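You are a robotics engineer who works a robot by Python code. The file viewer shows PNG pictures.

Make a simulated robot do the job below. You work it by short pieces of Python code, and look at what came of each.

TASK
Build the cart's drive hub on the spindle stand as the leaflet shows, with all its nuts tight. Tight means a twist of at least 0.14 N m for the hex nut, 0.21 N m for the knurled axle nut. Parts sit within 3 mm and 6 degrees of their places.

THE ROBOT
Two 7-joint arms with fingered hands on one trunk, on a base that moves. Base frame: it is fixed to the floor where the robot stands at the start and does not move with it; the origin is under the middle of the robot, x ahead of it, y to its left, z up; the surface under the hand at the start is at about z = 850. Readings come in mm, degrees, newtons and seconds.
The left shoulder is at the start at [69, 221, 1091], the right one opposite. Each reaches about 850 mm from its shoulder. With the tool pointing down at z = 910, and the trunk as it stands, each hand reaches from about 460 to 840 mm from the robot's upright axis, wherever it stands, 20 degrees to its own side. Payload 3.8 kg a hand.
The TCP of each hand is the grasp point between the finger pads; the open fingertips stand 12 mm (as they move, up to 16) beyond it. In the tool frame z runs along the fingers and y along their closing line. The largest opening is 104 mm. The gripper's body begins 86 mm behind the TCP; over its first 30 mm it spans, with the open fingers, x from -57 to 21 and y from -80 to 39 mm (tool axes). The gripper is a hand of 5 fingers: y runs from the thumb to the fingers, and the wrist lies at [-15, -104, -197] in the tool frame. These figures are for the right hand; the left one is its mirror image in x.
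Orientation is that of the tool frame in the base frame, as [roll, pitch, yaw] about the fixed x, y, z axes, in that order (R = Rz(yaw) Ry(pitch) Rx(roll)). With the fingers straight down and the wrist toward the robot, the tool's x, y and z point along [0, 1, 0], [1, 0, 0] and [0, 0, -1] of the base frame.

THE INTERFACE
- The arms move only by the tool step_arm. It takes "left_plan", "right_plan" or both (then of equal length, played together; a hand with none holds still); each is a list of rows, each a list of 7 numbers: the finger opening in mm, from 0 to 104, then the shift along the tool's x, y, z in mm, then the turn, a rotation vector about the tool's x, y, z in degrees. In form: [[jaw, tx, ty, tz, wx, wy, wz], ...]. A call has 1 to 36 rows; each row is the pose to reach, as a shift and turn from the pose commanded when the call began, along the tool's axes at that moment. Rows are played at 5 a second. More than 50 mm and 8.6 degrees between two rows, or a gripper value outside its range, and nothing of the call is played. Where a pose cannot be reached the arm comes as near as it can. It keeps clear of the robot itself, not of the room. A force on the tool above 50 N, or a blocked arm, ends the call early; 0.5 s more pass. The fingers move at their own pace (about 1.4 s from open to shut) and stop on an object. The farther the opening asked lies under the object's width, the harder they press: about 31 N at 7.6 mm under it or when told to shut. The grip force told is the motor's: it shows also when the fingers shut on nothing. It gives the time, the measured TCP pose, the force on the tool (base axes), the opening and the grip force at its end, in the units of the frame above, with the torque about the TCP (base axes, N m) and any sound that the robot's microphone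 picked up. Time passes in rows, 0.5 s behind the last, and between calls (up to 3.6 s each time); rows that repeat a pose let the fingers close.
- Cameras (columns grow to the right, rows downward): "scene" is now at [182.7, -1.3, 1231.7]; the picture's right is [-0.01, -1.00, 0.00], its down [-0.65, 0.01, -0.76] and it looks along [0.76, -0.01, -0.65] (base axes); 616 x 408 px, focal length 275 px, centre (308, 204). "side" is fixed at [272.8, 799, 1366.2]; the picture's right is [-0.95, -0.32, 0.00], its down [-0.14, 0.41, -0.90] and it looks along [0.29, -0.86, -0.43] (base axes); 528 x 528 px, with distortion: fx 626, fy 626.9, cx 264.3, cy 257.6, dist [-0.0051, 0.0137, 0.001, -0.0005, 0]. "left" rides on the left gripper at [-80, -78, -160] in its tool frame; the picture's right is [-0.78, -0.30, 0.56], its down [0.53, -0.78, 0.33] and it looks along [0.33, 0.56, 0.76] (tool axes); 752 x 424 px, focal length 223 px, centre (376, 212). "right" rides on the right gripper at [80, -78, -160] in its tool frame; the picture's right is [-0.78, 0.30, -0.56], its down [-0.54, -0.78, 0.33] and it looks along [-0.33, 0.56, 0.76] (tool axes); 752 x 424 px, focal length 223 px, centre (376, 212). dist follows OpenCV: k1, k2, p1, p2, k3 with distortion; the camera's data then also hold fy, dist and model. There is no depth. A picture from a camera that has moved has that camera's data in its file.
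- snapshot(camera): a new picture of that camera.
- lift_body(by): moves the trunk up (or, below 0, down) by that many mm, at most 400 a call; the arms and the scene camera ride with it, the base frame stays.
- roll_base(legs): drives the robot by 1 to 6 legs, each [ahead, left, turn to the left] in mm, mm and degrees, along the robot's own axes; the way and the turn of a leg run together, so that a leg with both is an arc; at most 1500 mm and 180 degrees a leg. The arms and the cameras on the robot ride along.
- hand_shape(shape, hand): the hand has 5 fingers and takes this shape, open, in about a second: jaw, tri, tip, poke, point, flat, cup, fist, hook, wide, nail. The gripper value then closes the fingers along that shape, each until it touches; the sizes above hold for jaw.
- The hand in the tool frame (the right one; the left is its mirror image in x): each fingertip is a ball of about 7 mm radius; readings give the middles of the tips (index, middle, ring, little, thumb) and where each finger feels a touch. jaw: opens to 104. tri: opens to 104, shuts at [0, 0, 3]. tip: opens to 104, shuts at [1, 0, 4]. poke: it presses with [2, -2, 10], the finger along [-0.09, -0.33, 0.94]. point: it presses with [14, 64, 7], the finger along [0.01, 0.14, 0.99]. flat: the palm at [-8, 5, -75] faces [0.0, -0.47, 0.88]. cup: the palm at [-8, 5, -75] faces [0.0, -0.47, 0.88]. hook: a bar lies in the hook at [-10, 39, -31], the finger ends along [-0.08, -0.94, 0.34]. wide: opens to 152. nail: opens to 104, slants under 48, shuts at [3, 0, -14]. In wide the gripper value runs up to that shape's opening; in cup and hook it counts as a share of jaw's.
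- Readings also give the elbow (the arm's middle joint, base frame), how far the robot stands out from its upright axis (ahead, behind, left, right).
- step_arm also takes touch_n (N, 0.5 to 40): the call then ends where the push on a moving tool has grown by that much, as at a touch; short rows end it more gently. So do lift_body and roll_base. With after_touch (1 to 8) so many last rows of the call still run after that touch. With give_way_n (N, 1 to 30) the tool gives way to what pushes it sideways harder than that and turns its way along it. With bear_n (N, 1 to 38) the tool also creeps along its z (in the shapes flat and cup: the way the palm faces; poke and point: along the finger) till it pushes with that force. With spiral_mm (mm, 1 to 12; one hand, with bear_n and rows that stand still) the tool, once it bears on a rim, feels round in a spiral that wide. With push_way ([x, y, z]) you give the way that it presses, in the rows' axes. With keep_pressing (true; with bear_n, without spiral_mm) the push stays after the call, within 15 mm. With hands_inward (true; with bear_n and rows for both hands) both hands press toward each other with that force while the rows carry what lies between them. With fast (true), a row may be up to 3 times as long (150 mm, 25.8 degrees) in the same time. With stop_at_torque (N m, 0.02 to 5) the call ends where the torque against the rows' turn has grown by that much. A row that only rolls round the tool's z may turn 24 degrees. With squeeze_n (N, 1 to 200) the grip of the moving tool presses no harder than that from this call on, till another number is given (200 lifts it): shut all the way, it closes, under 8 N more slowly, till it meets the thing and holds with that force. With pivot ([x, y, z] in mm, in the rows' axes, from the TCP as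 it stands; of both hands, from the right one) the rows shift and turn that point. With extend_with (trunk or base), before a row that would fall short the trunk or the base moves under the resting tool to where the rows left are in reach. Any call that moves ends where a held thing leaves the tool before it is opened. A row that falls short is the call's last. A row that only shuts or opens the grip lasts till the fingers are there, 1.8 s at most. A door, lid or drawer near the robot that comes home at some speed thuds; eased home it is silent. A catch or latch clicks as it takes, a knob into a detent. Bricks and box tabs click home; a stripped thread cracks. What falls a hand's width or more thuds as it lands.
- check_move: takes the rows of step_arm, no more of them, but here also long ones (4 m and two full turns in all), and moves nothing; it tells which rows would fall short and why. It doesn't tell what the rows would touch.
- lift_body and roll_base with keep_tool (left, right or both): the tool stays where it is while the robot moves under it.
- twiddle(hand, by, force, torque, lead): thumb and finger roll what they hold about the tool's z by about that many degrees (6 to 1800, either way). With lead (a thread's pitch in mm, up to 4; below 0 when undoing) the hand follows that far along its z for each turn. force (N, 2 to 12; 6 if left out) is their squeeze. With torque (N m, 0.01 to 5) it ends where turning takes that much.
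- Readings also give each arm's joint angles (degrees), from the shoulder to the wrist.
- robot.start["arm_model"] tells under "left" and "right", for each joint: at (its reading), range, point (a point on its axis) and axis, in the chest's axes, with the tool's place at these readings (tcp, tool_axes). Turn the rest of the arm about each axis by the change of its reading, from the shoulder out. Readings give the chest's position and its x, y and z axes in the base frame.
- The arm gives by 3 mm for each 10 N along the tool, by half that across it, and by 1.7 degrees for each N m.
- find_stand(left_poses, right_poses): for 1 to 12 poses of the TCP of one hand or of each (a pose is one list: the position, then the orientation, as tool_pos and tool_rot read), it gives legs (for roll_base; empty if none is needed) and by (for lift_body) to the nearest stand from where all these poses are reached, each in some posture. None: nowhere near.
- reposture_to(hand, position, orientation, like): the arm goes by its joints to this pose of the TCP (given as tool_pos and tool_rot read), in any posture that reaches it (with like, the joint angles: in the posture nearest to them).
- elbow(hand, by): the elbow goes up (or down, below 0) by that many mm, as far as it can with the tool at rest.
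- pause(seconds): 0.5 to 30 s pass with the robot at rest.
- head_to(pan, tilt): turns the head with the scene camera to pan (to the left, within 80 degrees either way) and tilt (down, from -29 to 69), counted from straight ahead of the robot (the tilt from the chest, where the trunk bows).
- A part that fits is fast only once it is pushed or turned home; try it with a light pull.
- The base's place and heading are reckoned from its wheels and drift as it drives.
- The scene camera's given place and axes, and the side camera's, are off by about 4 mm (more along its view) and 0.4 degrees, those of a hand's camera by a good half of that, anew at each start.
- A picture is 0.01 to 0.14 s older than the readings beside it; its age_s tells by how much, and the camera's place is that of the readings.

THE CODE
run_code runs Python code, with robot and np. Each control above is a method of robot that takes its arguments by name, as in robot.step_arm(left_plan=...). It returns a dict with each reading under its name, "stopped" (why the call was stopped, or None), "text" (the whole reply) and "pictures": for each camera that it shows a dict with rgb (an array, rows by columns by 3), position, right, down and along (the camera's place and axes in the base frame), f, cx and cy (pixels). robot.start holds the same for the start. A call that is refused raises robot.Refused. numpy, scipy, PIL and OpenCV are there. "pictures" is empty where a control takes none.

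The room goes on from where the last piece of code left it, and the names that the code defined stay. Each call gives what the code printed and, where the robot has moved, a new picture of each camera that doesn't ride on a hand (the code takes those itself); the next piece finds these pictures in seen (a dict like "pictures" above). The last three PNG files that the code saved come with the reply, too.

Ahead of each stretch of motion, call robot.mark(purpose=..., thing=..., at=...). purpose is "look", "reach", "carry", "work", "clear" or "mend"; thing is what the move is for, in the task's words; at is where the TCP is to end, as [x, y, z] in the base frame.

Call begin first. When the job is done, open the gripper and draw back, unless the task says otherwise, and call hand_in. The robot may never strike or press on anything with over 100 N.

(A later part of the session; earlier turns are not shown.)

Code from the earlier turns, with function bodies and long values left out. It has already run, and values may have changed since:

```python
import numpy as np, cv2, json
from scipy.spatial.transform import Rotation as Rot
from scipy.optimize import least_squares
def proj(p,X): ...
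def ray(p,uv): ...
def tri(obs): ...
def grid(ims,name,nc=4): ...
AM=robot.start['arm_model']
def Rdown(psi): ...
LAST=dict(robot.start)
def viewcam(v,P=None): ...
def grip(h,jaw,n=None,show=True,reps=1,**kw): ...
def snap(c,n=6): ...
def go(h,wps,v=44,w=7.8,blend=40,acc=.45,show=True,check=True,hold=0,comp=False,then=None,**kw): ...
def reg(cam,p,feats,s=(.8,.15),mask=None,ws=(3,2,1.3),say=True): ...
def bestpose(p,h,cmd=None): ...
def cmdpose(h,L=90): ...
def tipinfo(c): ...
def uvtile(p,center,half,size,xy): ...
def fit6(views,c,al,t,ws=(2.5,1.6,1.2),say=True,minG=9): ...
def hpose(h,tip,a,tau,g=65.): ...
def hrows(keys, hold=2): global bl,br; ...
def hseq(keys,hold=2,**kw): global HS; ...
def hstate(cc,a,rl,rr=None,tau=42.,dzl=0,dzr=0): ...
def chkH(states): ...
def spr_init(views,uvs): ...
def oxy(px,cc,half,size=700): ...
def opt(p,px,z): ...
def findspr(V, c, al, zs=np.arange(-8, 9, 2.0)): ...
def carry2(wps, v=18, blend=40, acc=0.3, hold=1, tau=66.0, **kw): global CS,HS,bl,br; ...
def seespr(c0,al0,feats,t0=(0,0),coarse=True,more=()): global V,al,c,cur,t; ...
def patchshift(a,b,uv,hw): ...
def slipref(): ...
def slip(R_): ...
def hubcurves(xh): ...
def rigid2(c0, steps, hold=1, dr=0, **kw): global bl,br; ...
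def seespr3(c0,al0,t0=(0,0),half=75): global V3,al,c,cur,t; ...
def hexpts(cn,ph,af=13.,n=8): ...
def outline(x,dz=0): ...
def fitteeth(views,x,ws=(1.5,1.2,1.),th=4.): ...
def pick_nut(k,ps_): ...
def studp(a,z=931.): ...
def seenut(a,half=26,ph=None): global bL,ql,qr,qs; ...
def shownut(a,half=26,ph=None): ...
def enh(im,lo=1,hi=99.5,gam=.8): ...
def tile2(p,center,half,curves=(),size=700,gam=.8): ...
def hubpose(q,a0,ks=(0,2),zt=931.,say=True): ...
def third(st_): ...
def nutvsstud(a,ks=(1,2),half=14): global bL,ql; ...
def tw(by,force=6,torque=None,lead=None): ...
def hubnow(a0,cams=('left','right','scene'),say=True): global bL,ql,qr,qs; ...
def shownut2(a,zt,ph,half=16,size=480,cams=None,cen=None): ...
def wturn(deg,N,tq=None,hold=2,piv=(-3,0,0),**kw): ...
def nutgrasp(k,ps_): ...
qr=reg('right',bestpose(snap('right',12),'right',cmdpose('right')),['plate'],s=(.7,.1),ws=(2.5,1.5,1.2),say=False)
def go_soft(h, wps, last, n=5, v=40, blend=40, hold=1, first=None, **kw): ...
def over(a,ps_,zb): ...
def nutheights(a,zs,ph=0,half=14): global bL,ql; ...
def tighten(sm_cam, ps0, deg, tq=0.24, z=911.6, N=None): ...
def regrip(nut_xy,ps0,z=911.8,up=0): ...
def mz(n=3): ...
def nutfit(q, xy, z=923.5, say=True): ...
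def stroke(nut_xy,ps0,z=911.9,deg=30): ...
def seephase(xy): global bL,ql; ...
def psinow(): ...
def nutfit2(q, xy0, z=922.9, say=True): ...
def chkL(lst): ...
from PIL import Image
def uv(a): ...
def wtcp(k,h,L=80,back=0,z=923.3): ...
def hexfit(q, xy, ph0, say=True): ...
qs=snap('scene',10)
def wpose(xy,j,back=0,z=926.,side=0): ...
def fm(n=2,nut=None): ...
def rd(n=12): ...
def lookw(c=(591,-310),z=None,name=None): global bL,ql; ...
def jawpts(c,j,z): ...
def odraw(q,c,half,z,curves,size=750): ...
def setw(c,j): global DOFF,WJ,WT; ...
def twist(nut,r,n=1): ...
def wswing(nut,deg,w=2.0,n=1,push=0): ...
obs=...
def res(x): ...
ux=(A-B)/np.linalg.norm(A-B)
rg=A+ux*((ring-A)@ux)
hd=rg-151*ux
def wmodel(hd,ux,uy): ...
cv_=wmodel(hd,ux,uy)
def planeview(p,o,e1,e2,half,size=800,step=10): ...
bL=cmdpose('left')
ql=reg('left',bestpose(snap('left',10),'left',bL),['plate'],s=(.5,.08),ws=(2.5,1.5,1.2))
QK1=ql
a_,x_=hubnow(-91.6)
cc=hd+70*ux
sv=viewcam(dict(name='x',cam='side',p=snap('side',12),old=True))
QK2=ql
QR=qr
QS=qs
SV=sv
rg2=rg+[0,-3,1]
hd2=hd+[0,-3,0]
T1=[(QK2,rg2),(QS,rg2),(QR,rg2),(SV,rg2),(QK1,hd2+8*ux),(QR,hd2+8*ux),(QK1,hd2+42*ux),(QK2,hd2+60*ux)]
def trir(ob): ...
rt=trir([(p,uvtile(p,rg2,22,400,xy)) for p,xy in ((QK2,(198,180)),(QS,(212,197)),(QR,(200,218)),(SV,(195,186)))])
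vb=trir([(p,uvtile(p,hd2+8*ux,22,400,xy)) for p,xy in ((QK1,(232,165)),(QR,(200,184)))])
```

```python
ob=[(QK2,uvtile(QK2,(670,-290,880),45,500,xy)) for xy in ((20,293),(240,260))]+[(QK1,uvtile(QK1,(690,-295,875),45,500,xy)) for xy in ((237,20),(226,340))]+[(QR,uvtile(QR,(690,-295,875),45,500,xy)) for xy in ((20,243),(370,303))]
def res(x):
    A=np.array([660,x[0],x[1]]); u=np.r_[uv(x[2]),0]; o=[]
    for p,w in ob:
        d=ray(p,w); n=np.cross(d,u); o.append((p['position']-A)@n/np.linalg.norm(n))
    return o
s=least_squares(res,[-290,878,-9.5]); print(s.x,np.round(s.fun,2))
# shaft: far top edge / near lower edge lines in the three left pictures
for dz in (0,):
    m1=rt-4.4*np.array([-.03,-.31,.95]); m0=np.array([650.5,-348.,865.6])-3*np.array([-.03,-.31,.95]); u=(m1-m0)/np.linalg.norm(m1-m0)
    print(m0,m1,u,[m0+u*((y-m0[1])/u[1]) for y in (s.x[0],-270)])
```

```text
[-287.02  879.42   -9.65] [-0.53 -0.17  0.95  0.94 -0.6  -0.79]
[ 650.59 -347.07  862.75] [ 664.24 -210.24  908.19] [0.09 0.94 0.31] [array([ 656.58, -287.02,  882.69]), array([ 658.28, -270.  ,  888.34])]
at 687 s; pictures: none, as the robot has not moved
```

```python
ux=u.copy(); uy=np.cross(ux,[0,0,1]); uy/=np.linalg.norm(uy); uz=np.cross(ux,uy); RW=np.c_[ux,uy,uz]
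G=m0+ux*((-269-m0[1])/ux[1])-[0,0,.45]; gp=G-2.7*uz+1.5*uy; hd=m0-7.5*ux-[0,0,.45]; print(G,gp,np.linalg.norm(G-hd))
robot.mark(purpose='mend',thing='wrench (pick it up from the tray)',at=[float(v) for v in gp])
Rm=Rot.from_matrix(np.array([Rdown(-30),RW])).mean([.6,.4]).as_matrix()
r=go_soft('left',[((544,-309.5,975),-85,44),((600,-303,992),-72,40),((655,-290,975),Rm,28),(gp-45*uz,RW,26)],(gp-28*uz,RW,26),n=3,v=30,blend=25,hold=1)
print(r['left_fingertips'],r['left_joint angles'])
a_,x_=hubnow(-91.6); print(a_,bL[0],ql['tool'][0])
cv_=wmodel(hd-2.15*uz,ux,uy); QK3=ql
sv=viewcam(dict(name='x',cam='side',p=snap('side',12),old=True))
grid([tile2(ql,hd+45*ux,70,cv_,750),tile2(qr,hd+85*ux,60,cv_,750),tile2(qs,hd+100*ux,60,cv_,750),tile2(sv,hd+100*ux,60,cv_,750)],'a.png',2)
```

```text
[ 658.38 -269.    888.23] [ 659.78 -269.99  890.79] 90.12986931653737
t 691.1 stopped: None
  left [659.3, -277.9, 917.2] [-179.9, -18.3, 84.1] F [0.3, -0.9, -0.6] M [-0.03, 0.05, 0.04] gap 27.7 grip 0.1
[[-8.8, 20.2, 3.3], [8.1, 20.1, 4.0], [25.2, -6.5, -55.7], [35.9, -8.3, -62.4], [-0.5, -21.2, 2.9]] [83.7, 3.8, -80.0, 60.6, 34.1, -86.2, 54.5]
teeth [ 537.91 -305.6   917.24    0.23   -0.08 -118.9 ] 1311 0.27
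-91.19613990209618 [ 658.98 -278.59  917.73] [ 659.6  -277.94  917.55]
at 691 s; pictures: scene, side, a.png
```

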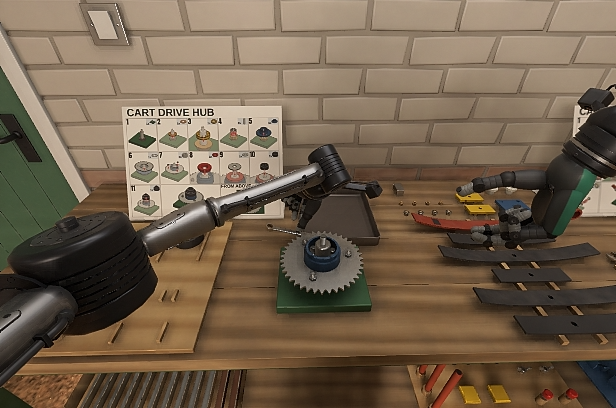

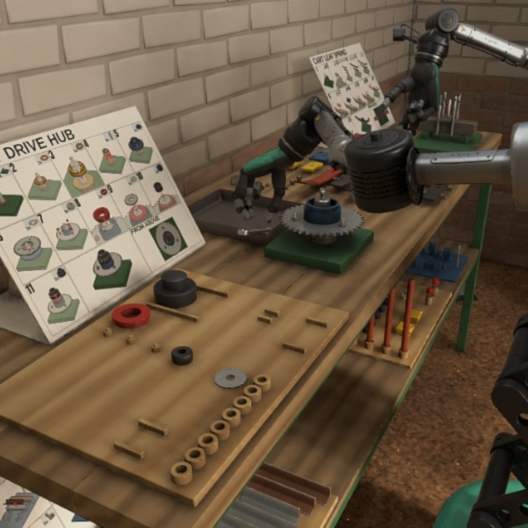

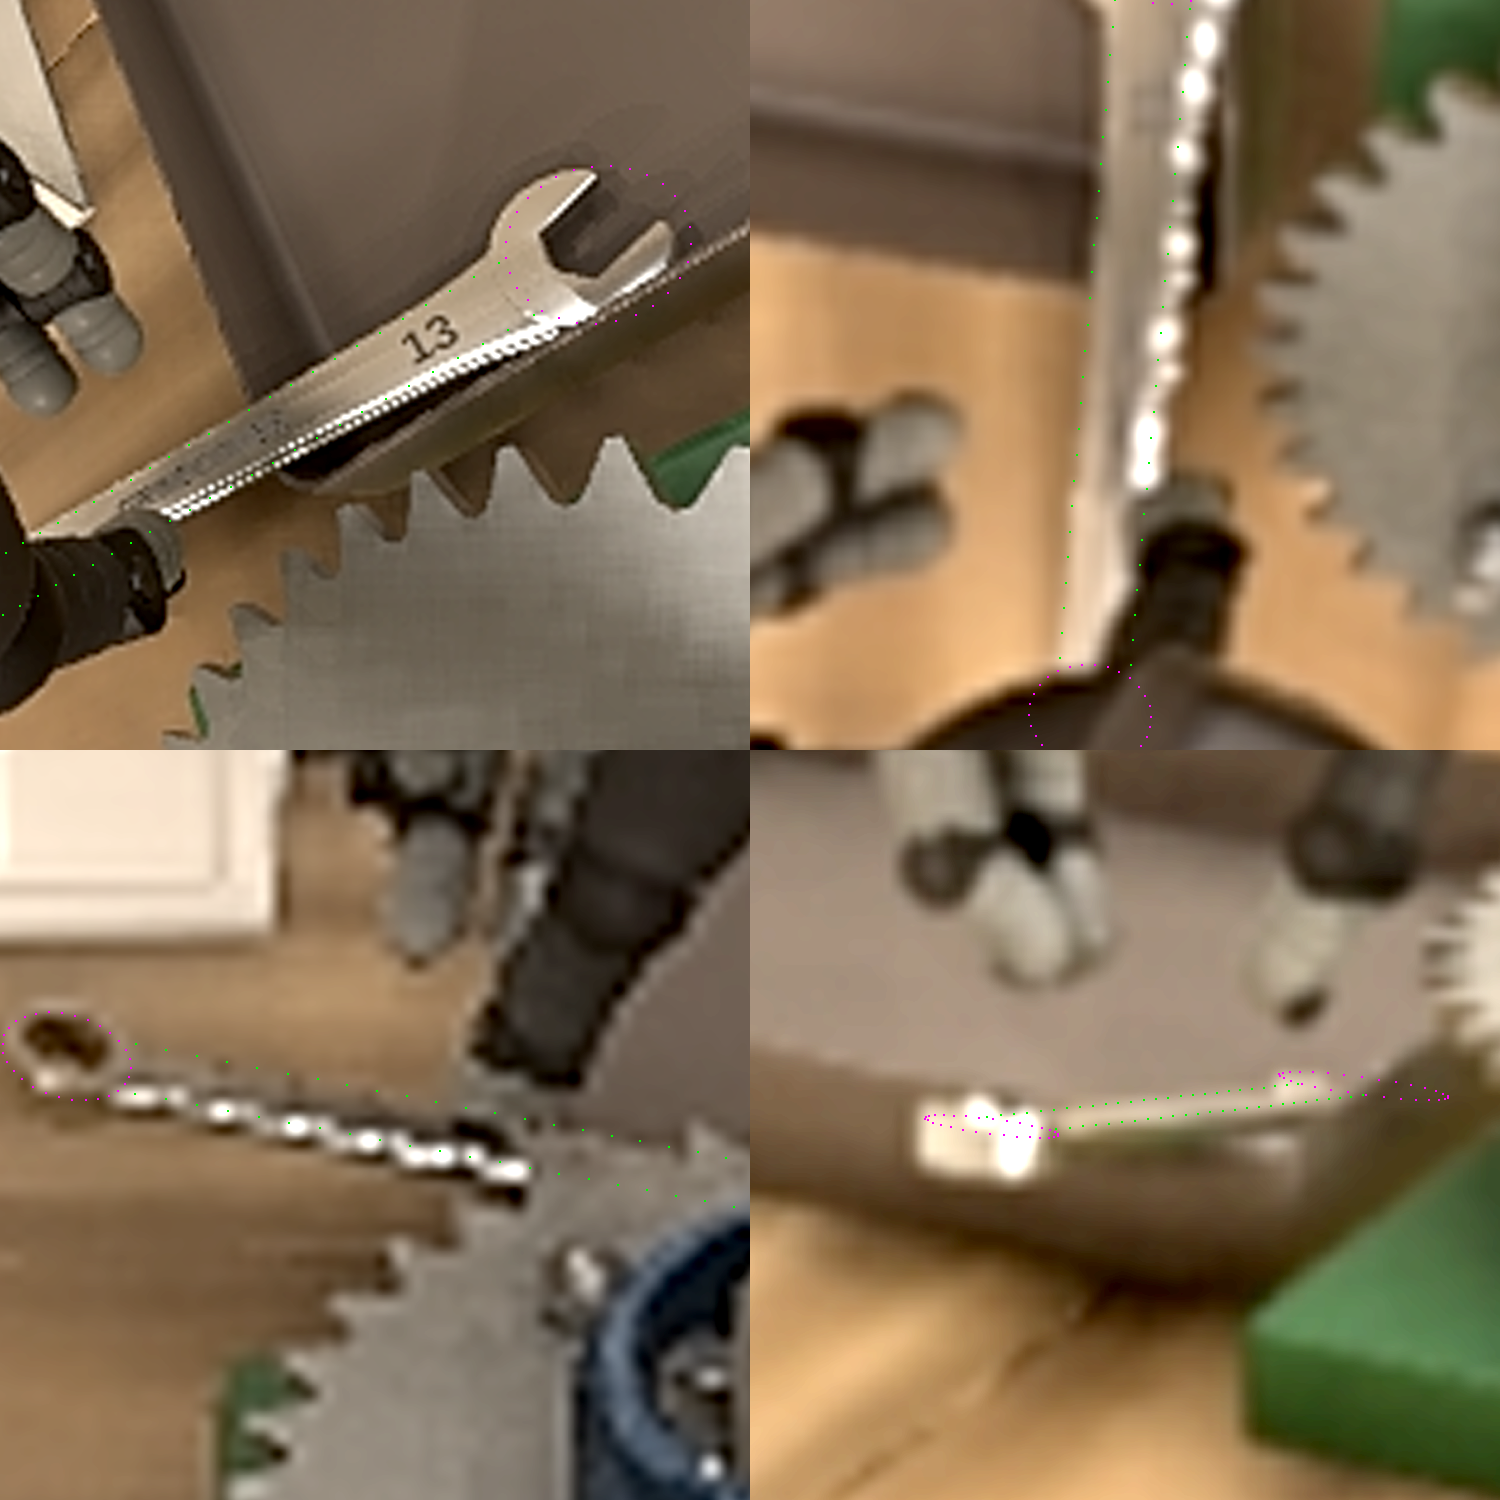

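```python
r=go('left',[(gp+[-.3,0,-.1],RW,24)],v=8,hold=2,touch_n=4)
if not r['stopped']:
    r=grip('left',0,18,reps=3)
bL=cmdpose('left'); ql=reg('left',bestpose(snap('left',12),'left',bL),['plate'],s=(.5,.08),ws=(2.5,1.5,1.2)); print(bL[0]); QK4=ql
sv=viewcam(dict(name='x',cam='side',p=snap('side',12),old=True))
grid([tile2(ql,hd+45*ux,70,cv_,750),tile2(sv,hd+100*ux,50,cv_,750)],'a.png',2)
```

```text
meas-cmd [ 0.32  0.69 -0.53]
t 693.0 stopped: None
  left [658.5, -270.8, 890.3] [-179.9, -18.3, 84.1] F [0.4, 0.3, 0.1] M [-0.01, -0.01, 0.0] gap 25.7 grip 0.1
t 694.7 stopped: None
  left [658.4, -270.8, 890.4] [-179.9, -18.3, 84.1] F [-0.3, -0.6, -0.4] M [-0.01, 0.03, 0.0] gap 8.8 grip 18.5
  tips [[-8.8, 11.4, 3.9], [8.4, 9.6, 3.8], [24.3, -7.3, -60.9], [35.7, -7.7, -67.6], [0.0, -12.0, 1.5]] ['left_touch: [[-8.9, 5.5, 4.5], [7.9, 6.6, 3.4], -, -, [-0.7, -7.4, 3.3]]']
 reg left [-0.26 -0.4   0.1   0.01 -0.02 -0.02] 18 0.19 [ 659.36 -270.57  890.72]
[ 659.41 -270.03  890.67]
at 695 s; pictures: scene, side, a.png
```

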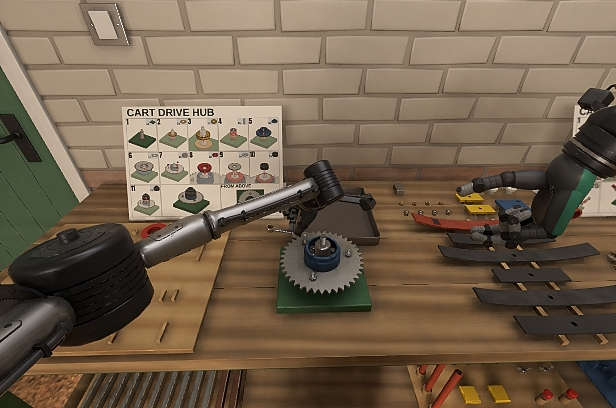

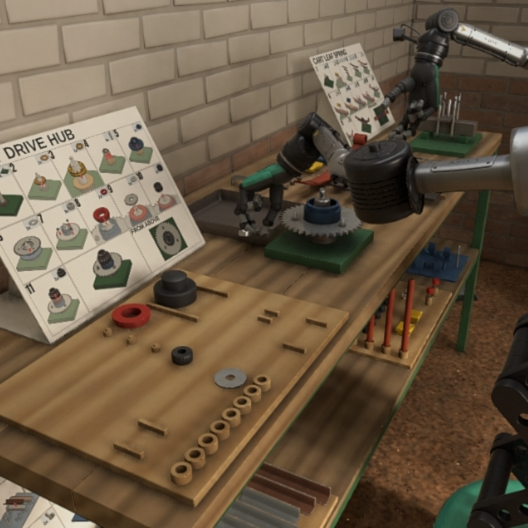

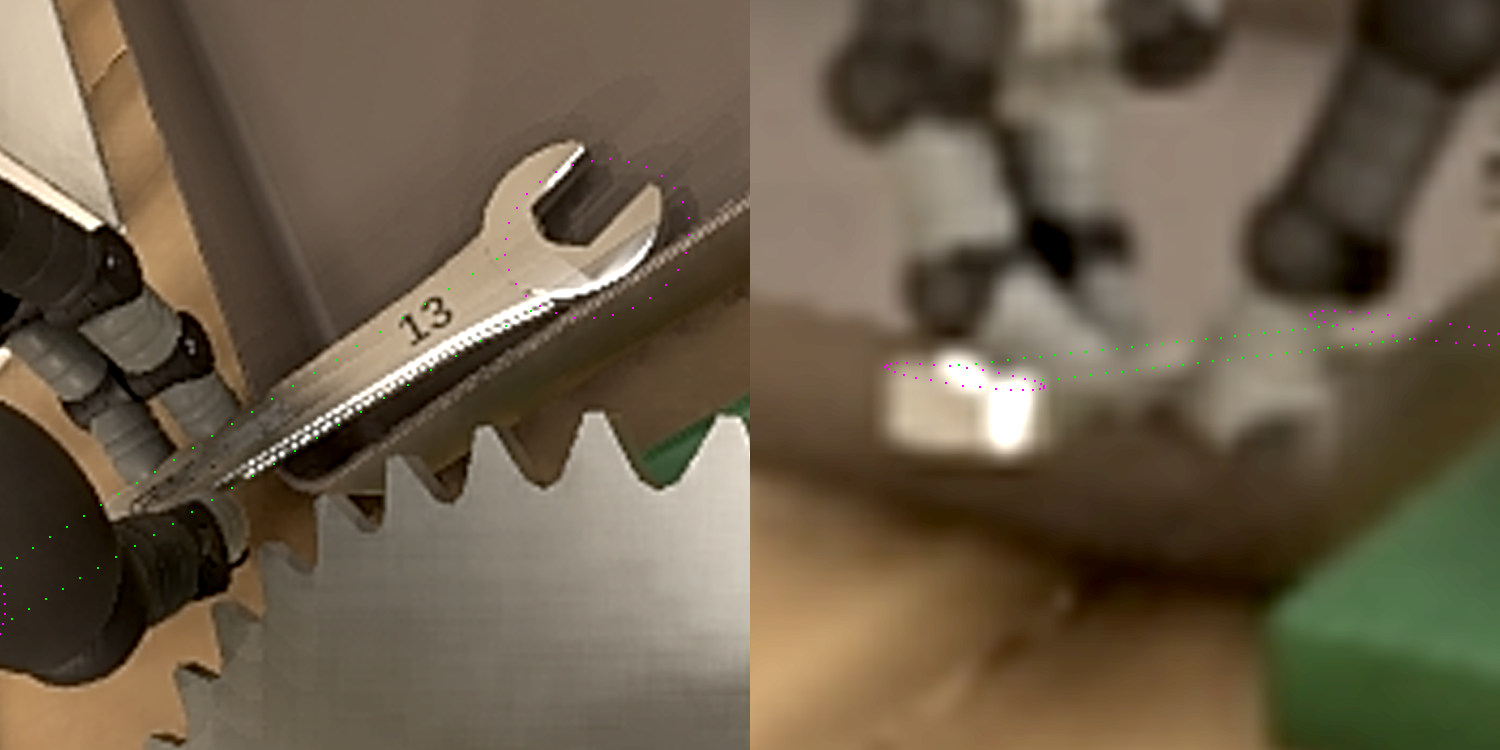

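```python
def jawtool(q,zt=0.7,half=25,cx=-88,cy=3):
    tp,tR=q['tool']; return planeview(q,tp+tR@np.array([cx,cy,zt]),-tR[:,0],-tR[:,1],half,750,5)
im0=jawtool(QK4)
WT=np.array([-87.,5.]); WJ=288.5
hc=np.array([537.9,-305.6]); n2=hc+54*uv(28.8); j2=284.9
pE,psE=wpose(n2,j2,23,946); pF,_=wpose(n2,j2,22,932); pD,psD=wpose((618,-268),j2,0,952); print(pD,pE,pF,psE)
robot.mark(purpose='carry',thing='wrench to the second hex nut',at=[float(v) for v in pF])
Rm=Rot.from_matrix(np.array([Rdown(-5),RW])).mean([.6,.4]).as_matrix()
r=go_soft('left',[(gp+[1,0,18],RW,0),(gp+[2,8,55],Rm,0),(pD,psD,0),(pE,psE,0)],(pF,psE,0),n=3,v=26,blend=22,hold=0)
print(r['left_fingertips'],r.get('left_touch'))
a_,x_=hubnow(-91.2); print(a_,bL[0],ql['tool'][0]); n2=x_[:2]+54*uv(a_+120)
x=hexfit(ql,n2,45); tp=ql['tool'][0]; psn=psinow(); cj=tp[:2]+WT[0]*uv(psn+90)+WT[1]*uv(psn); print(cj,psn+WJ)
grid([im0,jawtool(ql),odraw(ql,(583,-268),25,tp[2]-.7,[jawpts(cj,psn+WJ,tp[2]-.7),hexpts(np.r_[x[:2],922.9],x[2],n=3)],750)],'a.png',2)
```

```text
[ 618.47 -180.86  952.  ] [ 579.78 -170.22  946.  ] [ 580.04 -171.18  932.  ] -3.6000000000000227
t 697.8 stopped: None
  left [579.0, -172.7, 931.8] [-179.7, 0.0, 86.5] F [0.5, -0.6, 0.6] M [0.01, 0.01, -0.01] gap 8.7 grip 17.8
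[[-7.5, 9.7, 3.7], [9.1, 9.2, 3.4], [25.3, -5.3, -64.8], [36.9, -5.9, -69.6], [-0.8, -12.3, 2.9]] [[-8.6, 6.1, 2.7], [8.3, 5.3, 3.3], None, None, [0.4, -8.3, 3.2]]
teeth [ 537.26 -306.05  916.65   -0.04    0.14 -119.27] 1606 0.28
-91.57256299443044 [ 579.96 -171.12  931.85] [ 578.99 -171.82  931.33]
[ 665.15  584.   -280.42   47.  ] [46. 47. 48. 45. 46. 47. 49. 48.]
[ 578.67 -258.97] 285.0
at 698 s; pictures: scene, side, a.png
```

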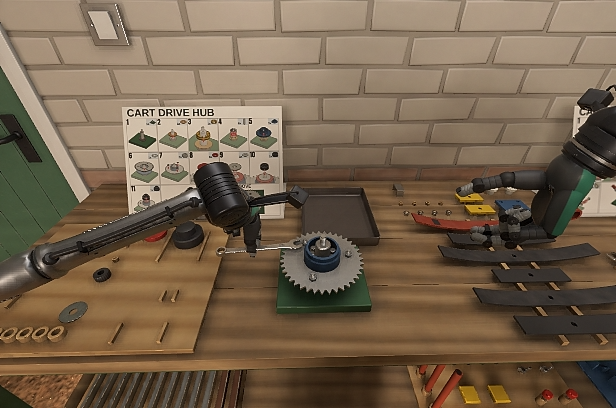

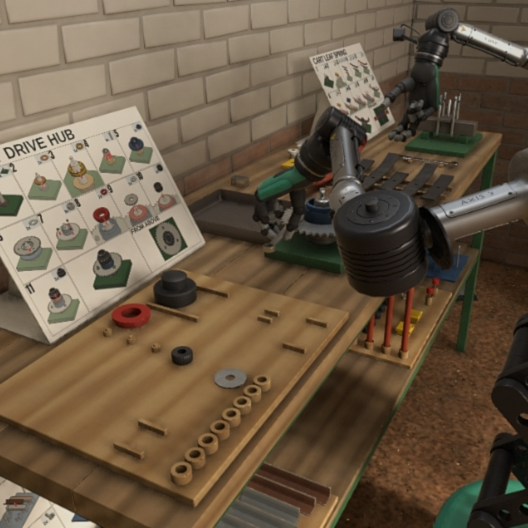

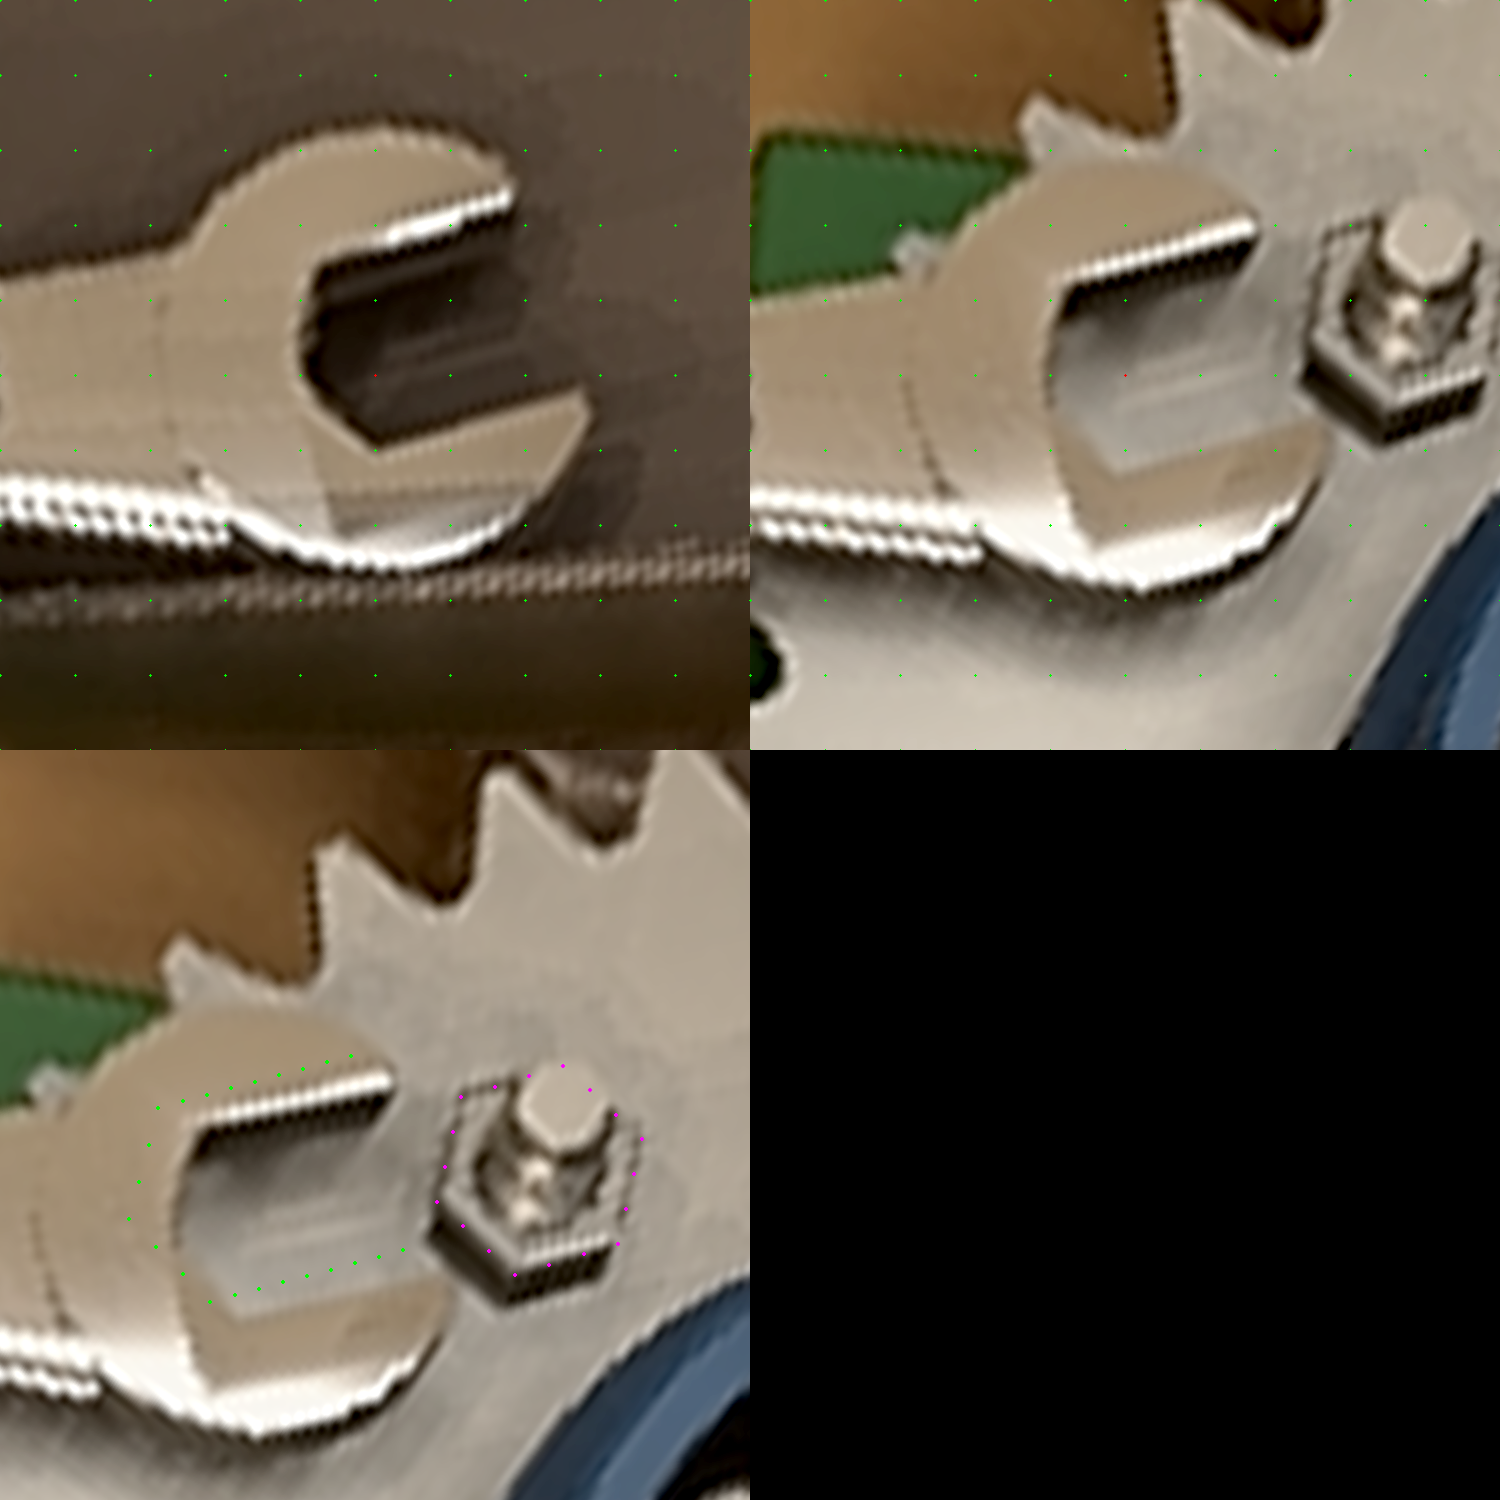

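```python
setw((577.4,-261.2),282.5)
def wnow():
    tp,tR=ql['tool']; psn=psinow(); c=np.r_[tp[:2]+WT[0]*uv(psn+90)+WT[1]*uv(psn),tp[2]-1.2]; h=psn+WJ-195
    return c,wmodel(c,np.r_[uv(h),0],np.r_[uv(h-90),0])
c,cw=wnow(); sv=viewcam(dict(name='x',cam='side',p=snap('side',12),old=True)); mid=c+[0,75,0]
grid([tile2(qs,mid,90,cw,750),tile2(qr,mid,90,cw,750),tile2(sv,mid,70,cw,750),tile2(ql,c+[0,40,0],60,cw,750)],'a.png',2)
```

```text
[-89.3   4.1] 286.14798652859616 -3.647986528596191 [0.98 0.71]
at 698 s; pictures: a.png
```

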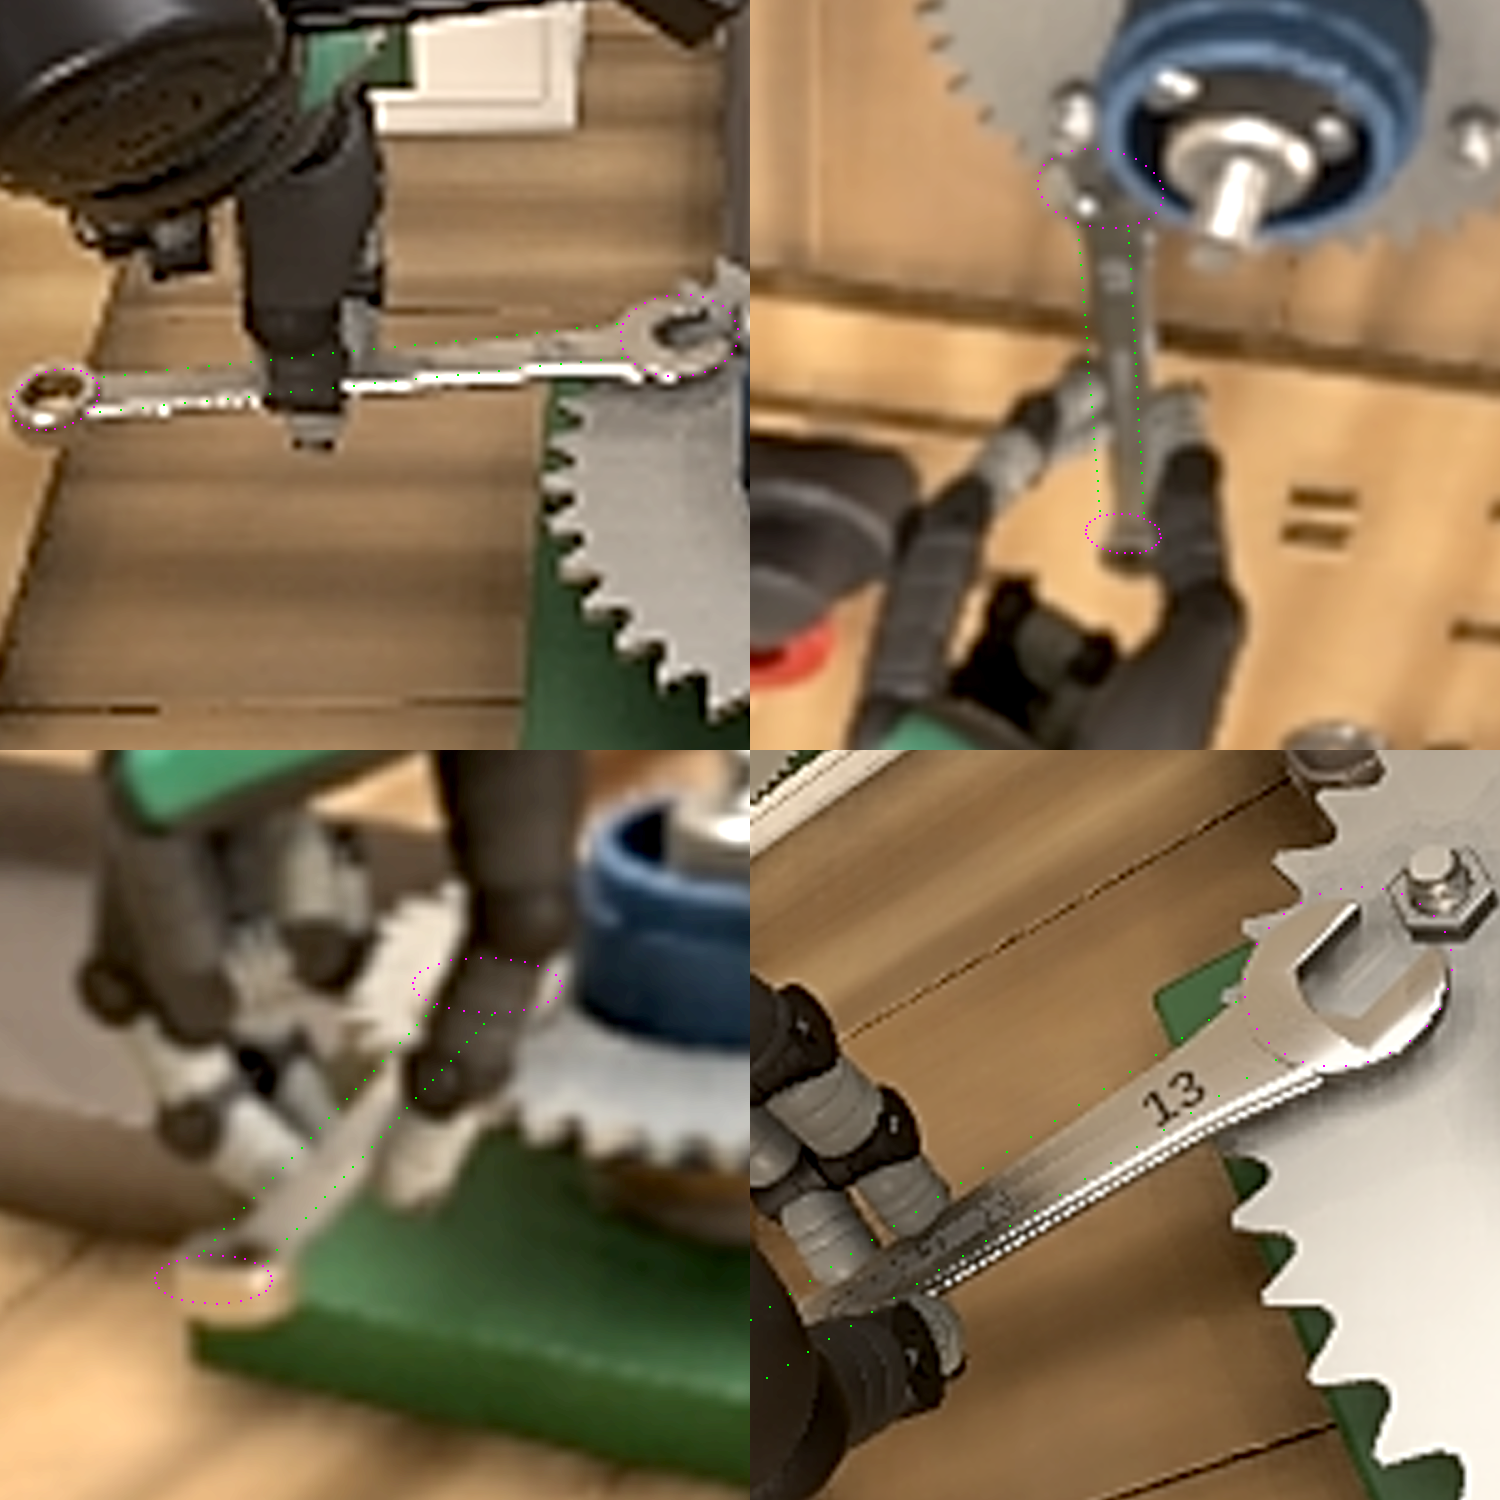

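```python
n2=np.array([584.0,-280.4])+DOFF*.7
p1,ps=wpose(n2,285,18,925.4); p3,_=wpose(n2,285,0.3,925.4); print(p1,p3,ps)
robot.mark(purpose='work',thing='wrench onto the second hex nut',at=[float(v) for v in p3])
r=go('left',[(p1,ps,0),(p3,ps,0)],v=3.5,blend=1.5,hold=1,touch_n=3.5)
print(r['left_fingertips'],r.get('left_touch'),r.get('left_mean force'))
a_,x_=hubnow(-91.6); print(a_,bL[0],ql['tool'][0])
grid([odraw(ql,(583,-276),25,924.3,[],900)],'a.png',1)
```

```text
[ 577.71 -173.16  925.4 ] [ 582.29 -190.26  925.4 ] -1.1479865285961637
  meas-cmd [-0.96 -1.58 -0.05]
t 700.1 stopped: None
  left [583.1, -190.3, 926.2] [179.9, 0.0, 89.1] F [-0.3, 0.6, -0.2] M [0.04, -0.03, 0.03] gap 8.7 grip 18.5
[[-7.5, 9.4, 3.0], [8.9, 10.2, 3.7], [24.6, -3.9, -65.3], [36.9, -5.9, -69.6], [-0.4, -13.0, 3.0]] [[-7.9, 5.6, 2.8], [8.9, 4.4, 2.6], None, None, [0.8, -8.0, 2.8]] None
teeth [ 537.55 -305.98  917.04   -0.07    0.23 -119.48] 1808 0.2
-91.77706480007099 [ 582.34 -190.52  925.57] [ 582.8  -190.46  925.62]
at 700 s; pictures: scene, side, a.png
```

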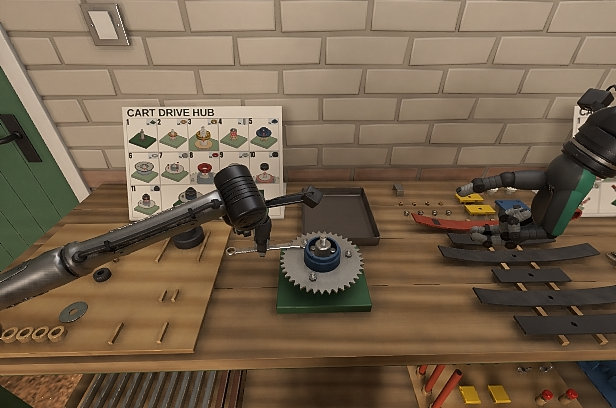

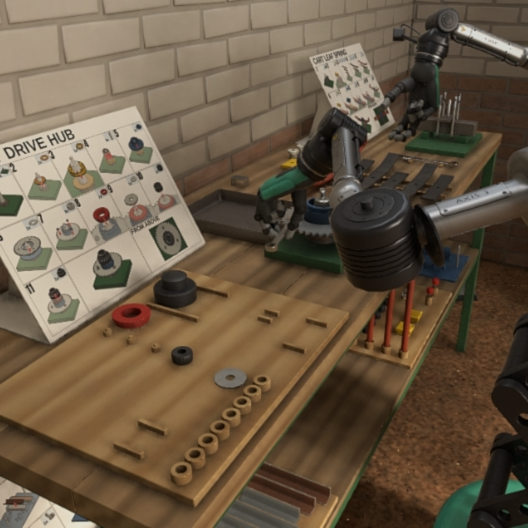

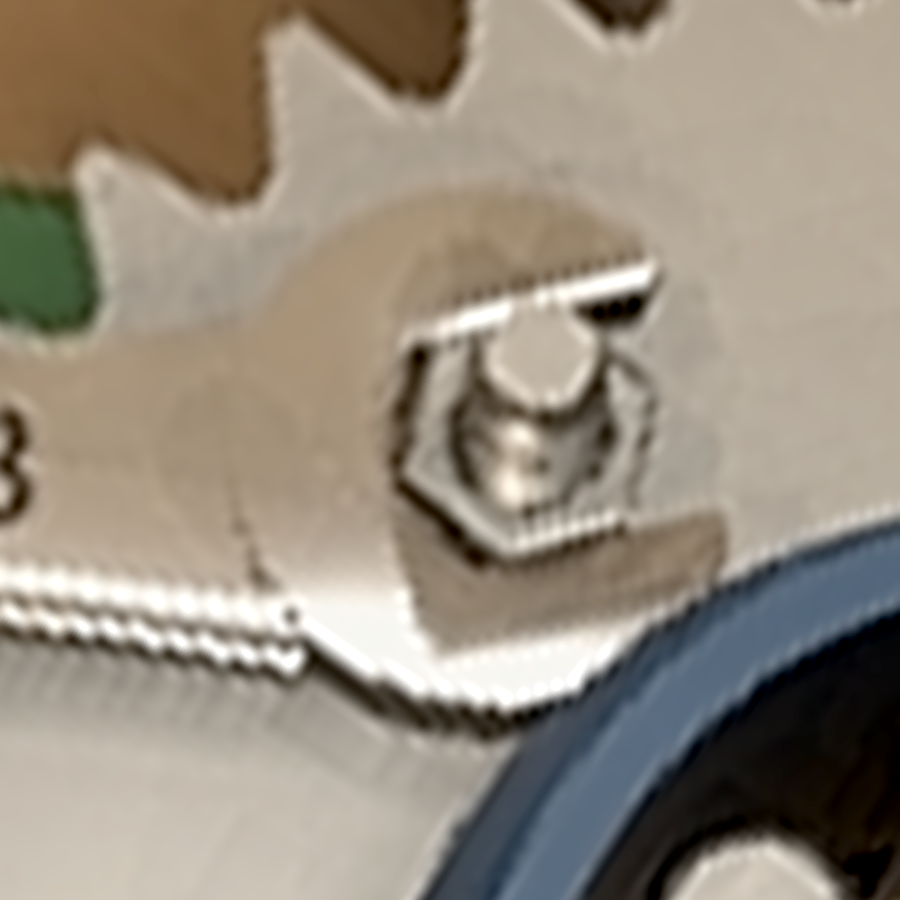

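```python
robot.mark(purpose='work',thing='second hex nut (tighten with the wrench)',at=[607.,-193.,925.4])
T=wswing(n2,16,push=0,n=1)
a_,x_=hubnow(-95); print(a_,bL[0],ql['tool'][0]); nq=x_[:2]+54.2*uv(a_+120); print(nq)
x=hexfit(ql,nq,33)
grid([odraw(ql,(585,-280),25,924.3,[hexpts(np.r_[x[:2],922.9],x[2],n=3)],900)],'a.png',1)
```

```text
t 703.1 stopped: None
  left [606.2, -194.4, 925.7] [-179.9, 0.1, 72.8] F [-1.0, -1.8, -0.6] M [0.03, 0.0, 0.05] gap 8.1 grip 17.9
  F [[-1.99, -1.59, -0.66], [-2.26, -1.55, -0.56]] Mz [0.05, 0.05] twist on the nut 0.198 [[-7.5, 9.4, 3.0], [8.8, 9.5, 2.7], [-1.0, -13.3, 2.4]]
teeth [ 538.53 -305.89  917.28    0.41    0.31 -123.14] 1658 0.25
-95.43784916711549 [ 606.9  -193.19  925.51] [ 605.88 -194.41  925.37]
[ 587.83 -283.36]
[ 669.44  589.01 -284.24   41.5 ] [42. 43. 41. 42. 43. 41. 40. 40.]
at 704 s; pictures: scene, side, a.png
```

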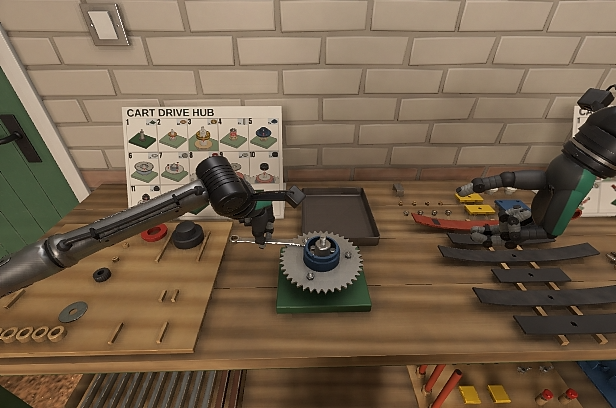

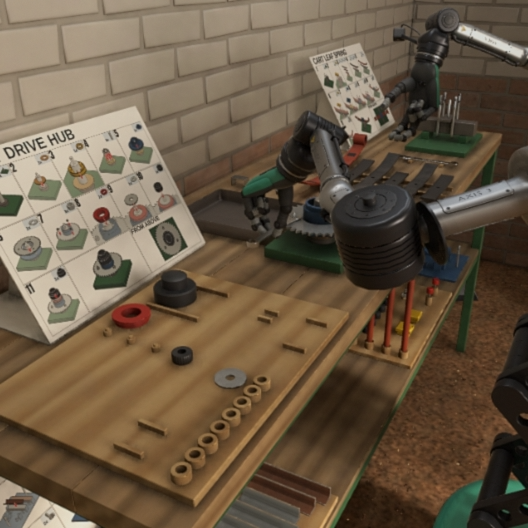

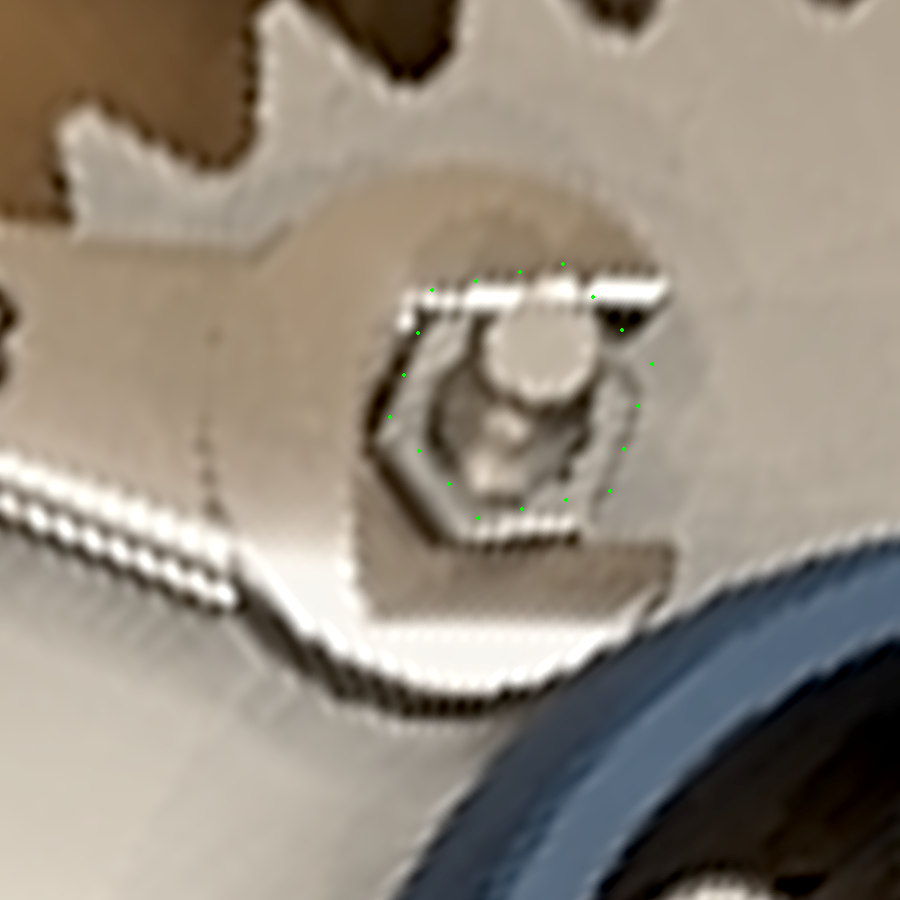

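```python
T=wswing(np.array([587.5,-283.0]),6,push=0,n=0)
a_,x_=hubnow(-97); print(a_,bL[0],ql['tool'][0]); nq=x_[:2]+54.4*uv(a_+120); print(nq)
grid([odraw(ql,(587,-282),25,924.3,[hexpts(np.r_[nq,922.9],30,n=3)],900)],'a.png',1)
```

```text
t 705.6 stopped: None
  left [613.4, -196.2, 925.3] [-179.7, 0.3, 67.1] F [-2.8, -2.0, -0.6] M [-0.02, 0.02, 0.06] gap 8.0 grip 18.0
  F [[-3.01, -2.1, -0.28]] Mz [0.06] twist on the nut 0.267 [[-8.2, 10.2, 3.7], [8.8, 9.5, 2.7], [-1.0, -13.3, 2.4]]
teeth [ 538.44 -305.65  917.92    0.45    0.37 -123.96] 1532 0.2
-96.2586027670894 [ 616.29 -195.74  925.52] [ 614.02 -197.    925.11]
[ 588.24 -283.75]
at 706 s; pictures: scene, side, a.png
```

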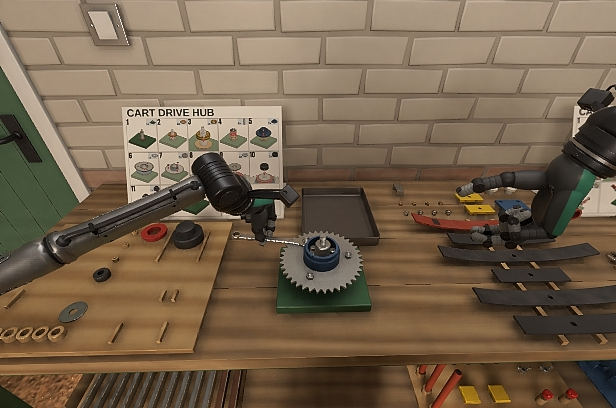

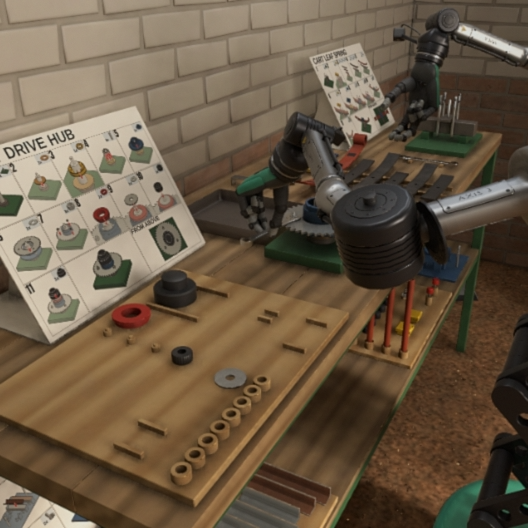

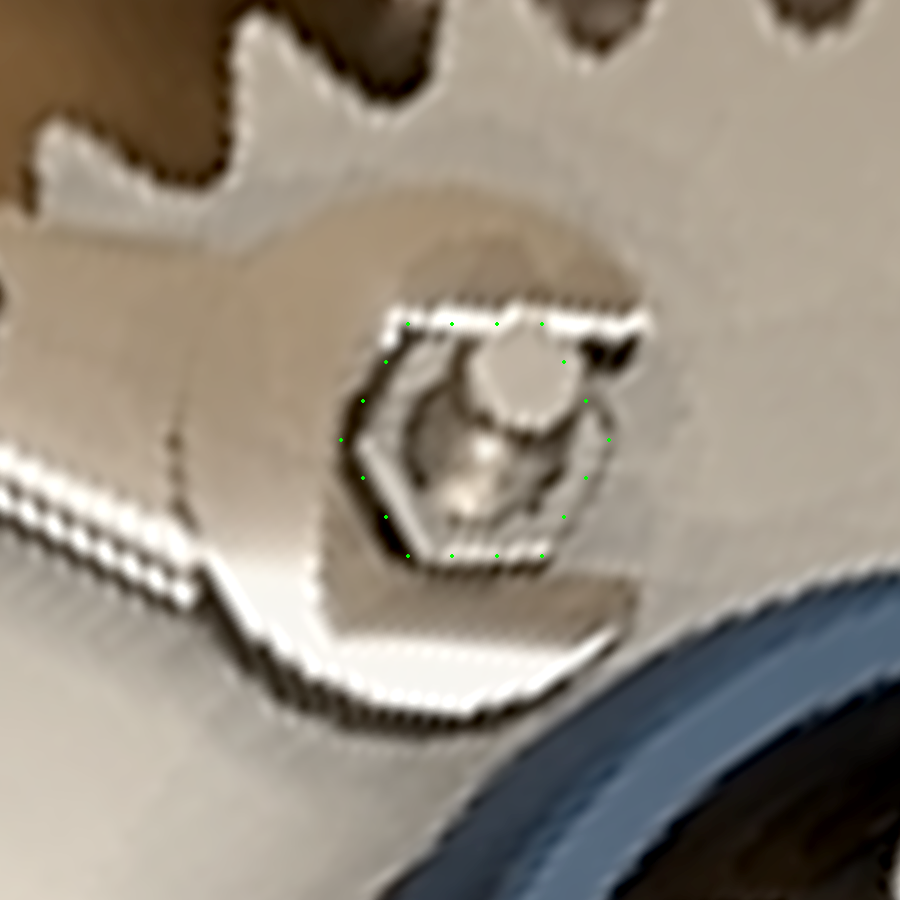

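```python
nq=np.array([588.0,-284.0])
pA,psA=wpose(nq,270.5,0.3,925.5); print(bL[0],psinow(),pA,psA)
robot.mark(purpose='clear',thing='wrench off the second hex nut',at=[float(v) for v in wpose(nq,270.5,16,925.7)[0]])
r=go('left',[(pA,psA,0)],v=4,w=3,blend=1,hold=2); print(r['left_mean force'],r['left_fingertips'])
if np.linalg.norm(r['left_mean force'][:2])<1.5 and not r['stopped']:
    r=go('left',[(wpose(nq,270.5,16,925.7)[0],psA,0)],v=4,blend=1,hold=0,touch_n=3); print(r['left_fingertips'],r.get('left_touch'))
a_,x_=hubnow(-96); print(a_,bL[0],ql['tool'][0]); nq=x_[:2]+54.2*uv(a_+120); n1=x_[:2]+54.2*uv(a_+240)
x=hexfit(ql,nq,31); x1=hexfit(ql,n1,(a_+240+126)%60); c,cw=wnow()
grid([odraw(ql,(587,-276),25,924.3,[jawpts(c[:2],psinow()+WJ,c[2]),hexpts(np.r_[x[:2],922.9],x[2],n=3)],750),odraw(ql,x1[:2],14,922.9,[hexpts(np.r_[x1[:2],922.9],x1[2],n=3)],750)],'a.png',2)
```

```text
[ 616.29 -195.74  925.52] -22.90157080350389 [ 608.13 -196.61  925.5 ] -15.647986528596164
  meas-cmd [-2.89 -0.46 -0.22]
t 707.1 stopped: None
  left [608.1, -197.6, 924.9] [179.9, 0.1, 74.3] F [-0.1, -0.2, 0.3] M [0.03, 0.0, 0.0] gap 8.1 grip 18.1
[0.09, 0.16, -0.88] [[-8.2, 10.2, 3.7], [9.1, 10.0, 3.5], [24.6, -3.9, -65.3], [36.9, -5.9, -69.6], [0.7, -13.2, 3.2]]
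  meas-cmd [ 0.11 -1.01 -0.71]
t 709.0 stopped: None
  left [609.4, -180.8, 925.8] [-180.0, 0.1, 74.3] F [-0.2, -0.8, -1.0] M [-0.02, 0.01, 0.03] gap 8.1 grip 18.1
[[-8.2, 10.2, 3.7], [9.1, 10.0, 3.5], [24.6, -3.9, -65.3], [36.9, -5.9, -69.6], [0.7, -13.2, 3.2]] [[-8.6, 5.1, 3.1], [8.7, 5.1, 3.2], None, None, [1.3, -7.3, 2.8]]
teeth [ 538.58 -306.3   917.48    0.31    0.27 -123.57] 1523 0.23
-95.8678607650782 [ 608.19 -180.72  925.82] [ 608.06 -181.14  925.51]
[ 652.92  587.48 -284.54   32.12] [31. 33. 32. 32. 32. 33. 33. 31.]
[ 787.06  494.06 -274.88   29.63] [29.13 28.13 30.13 29.13 30.13 29.13 31.13 30.13]
at 709 s; pictures: scene, side, a.png
```

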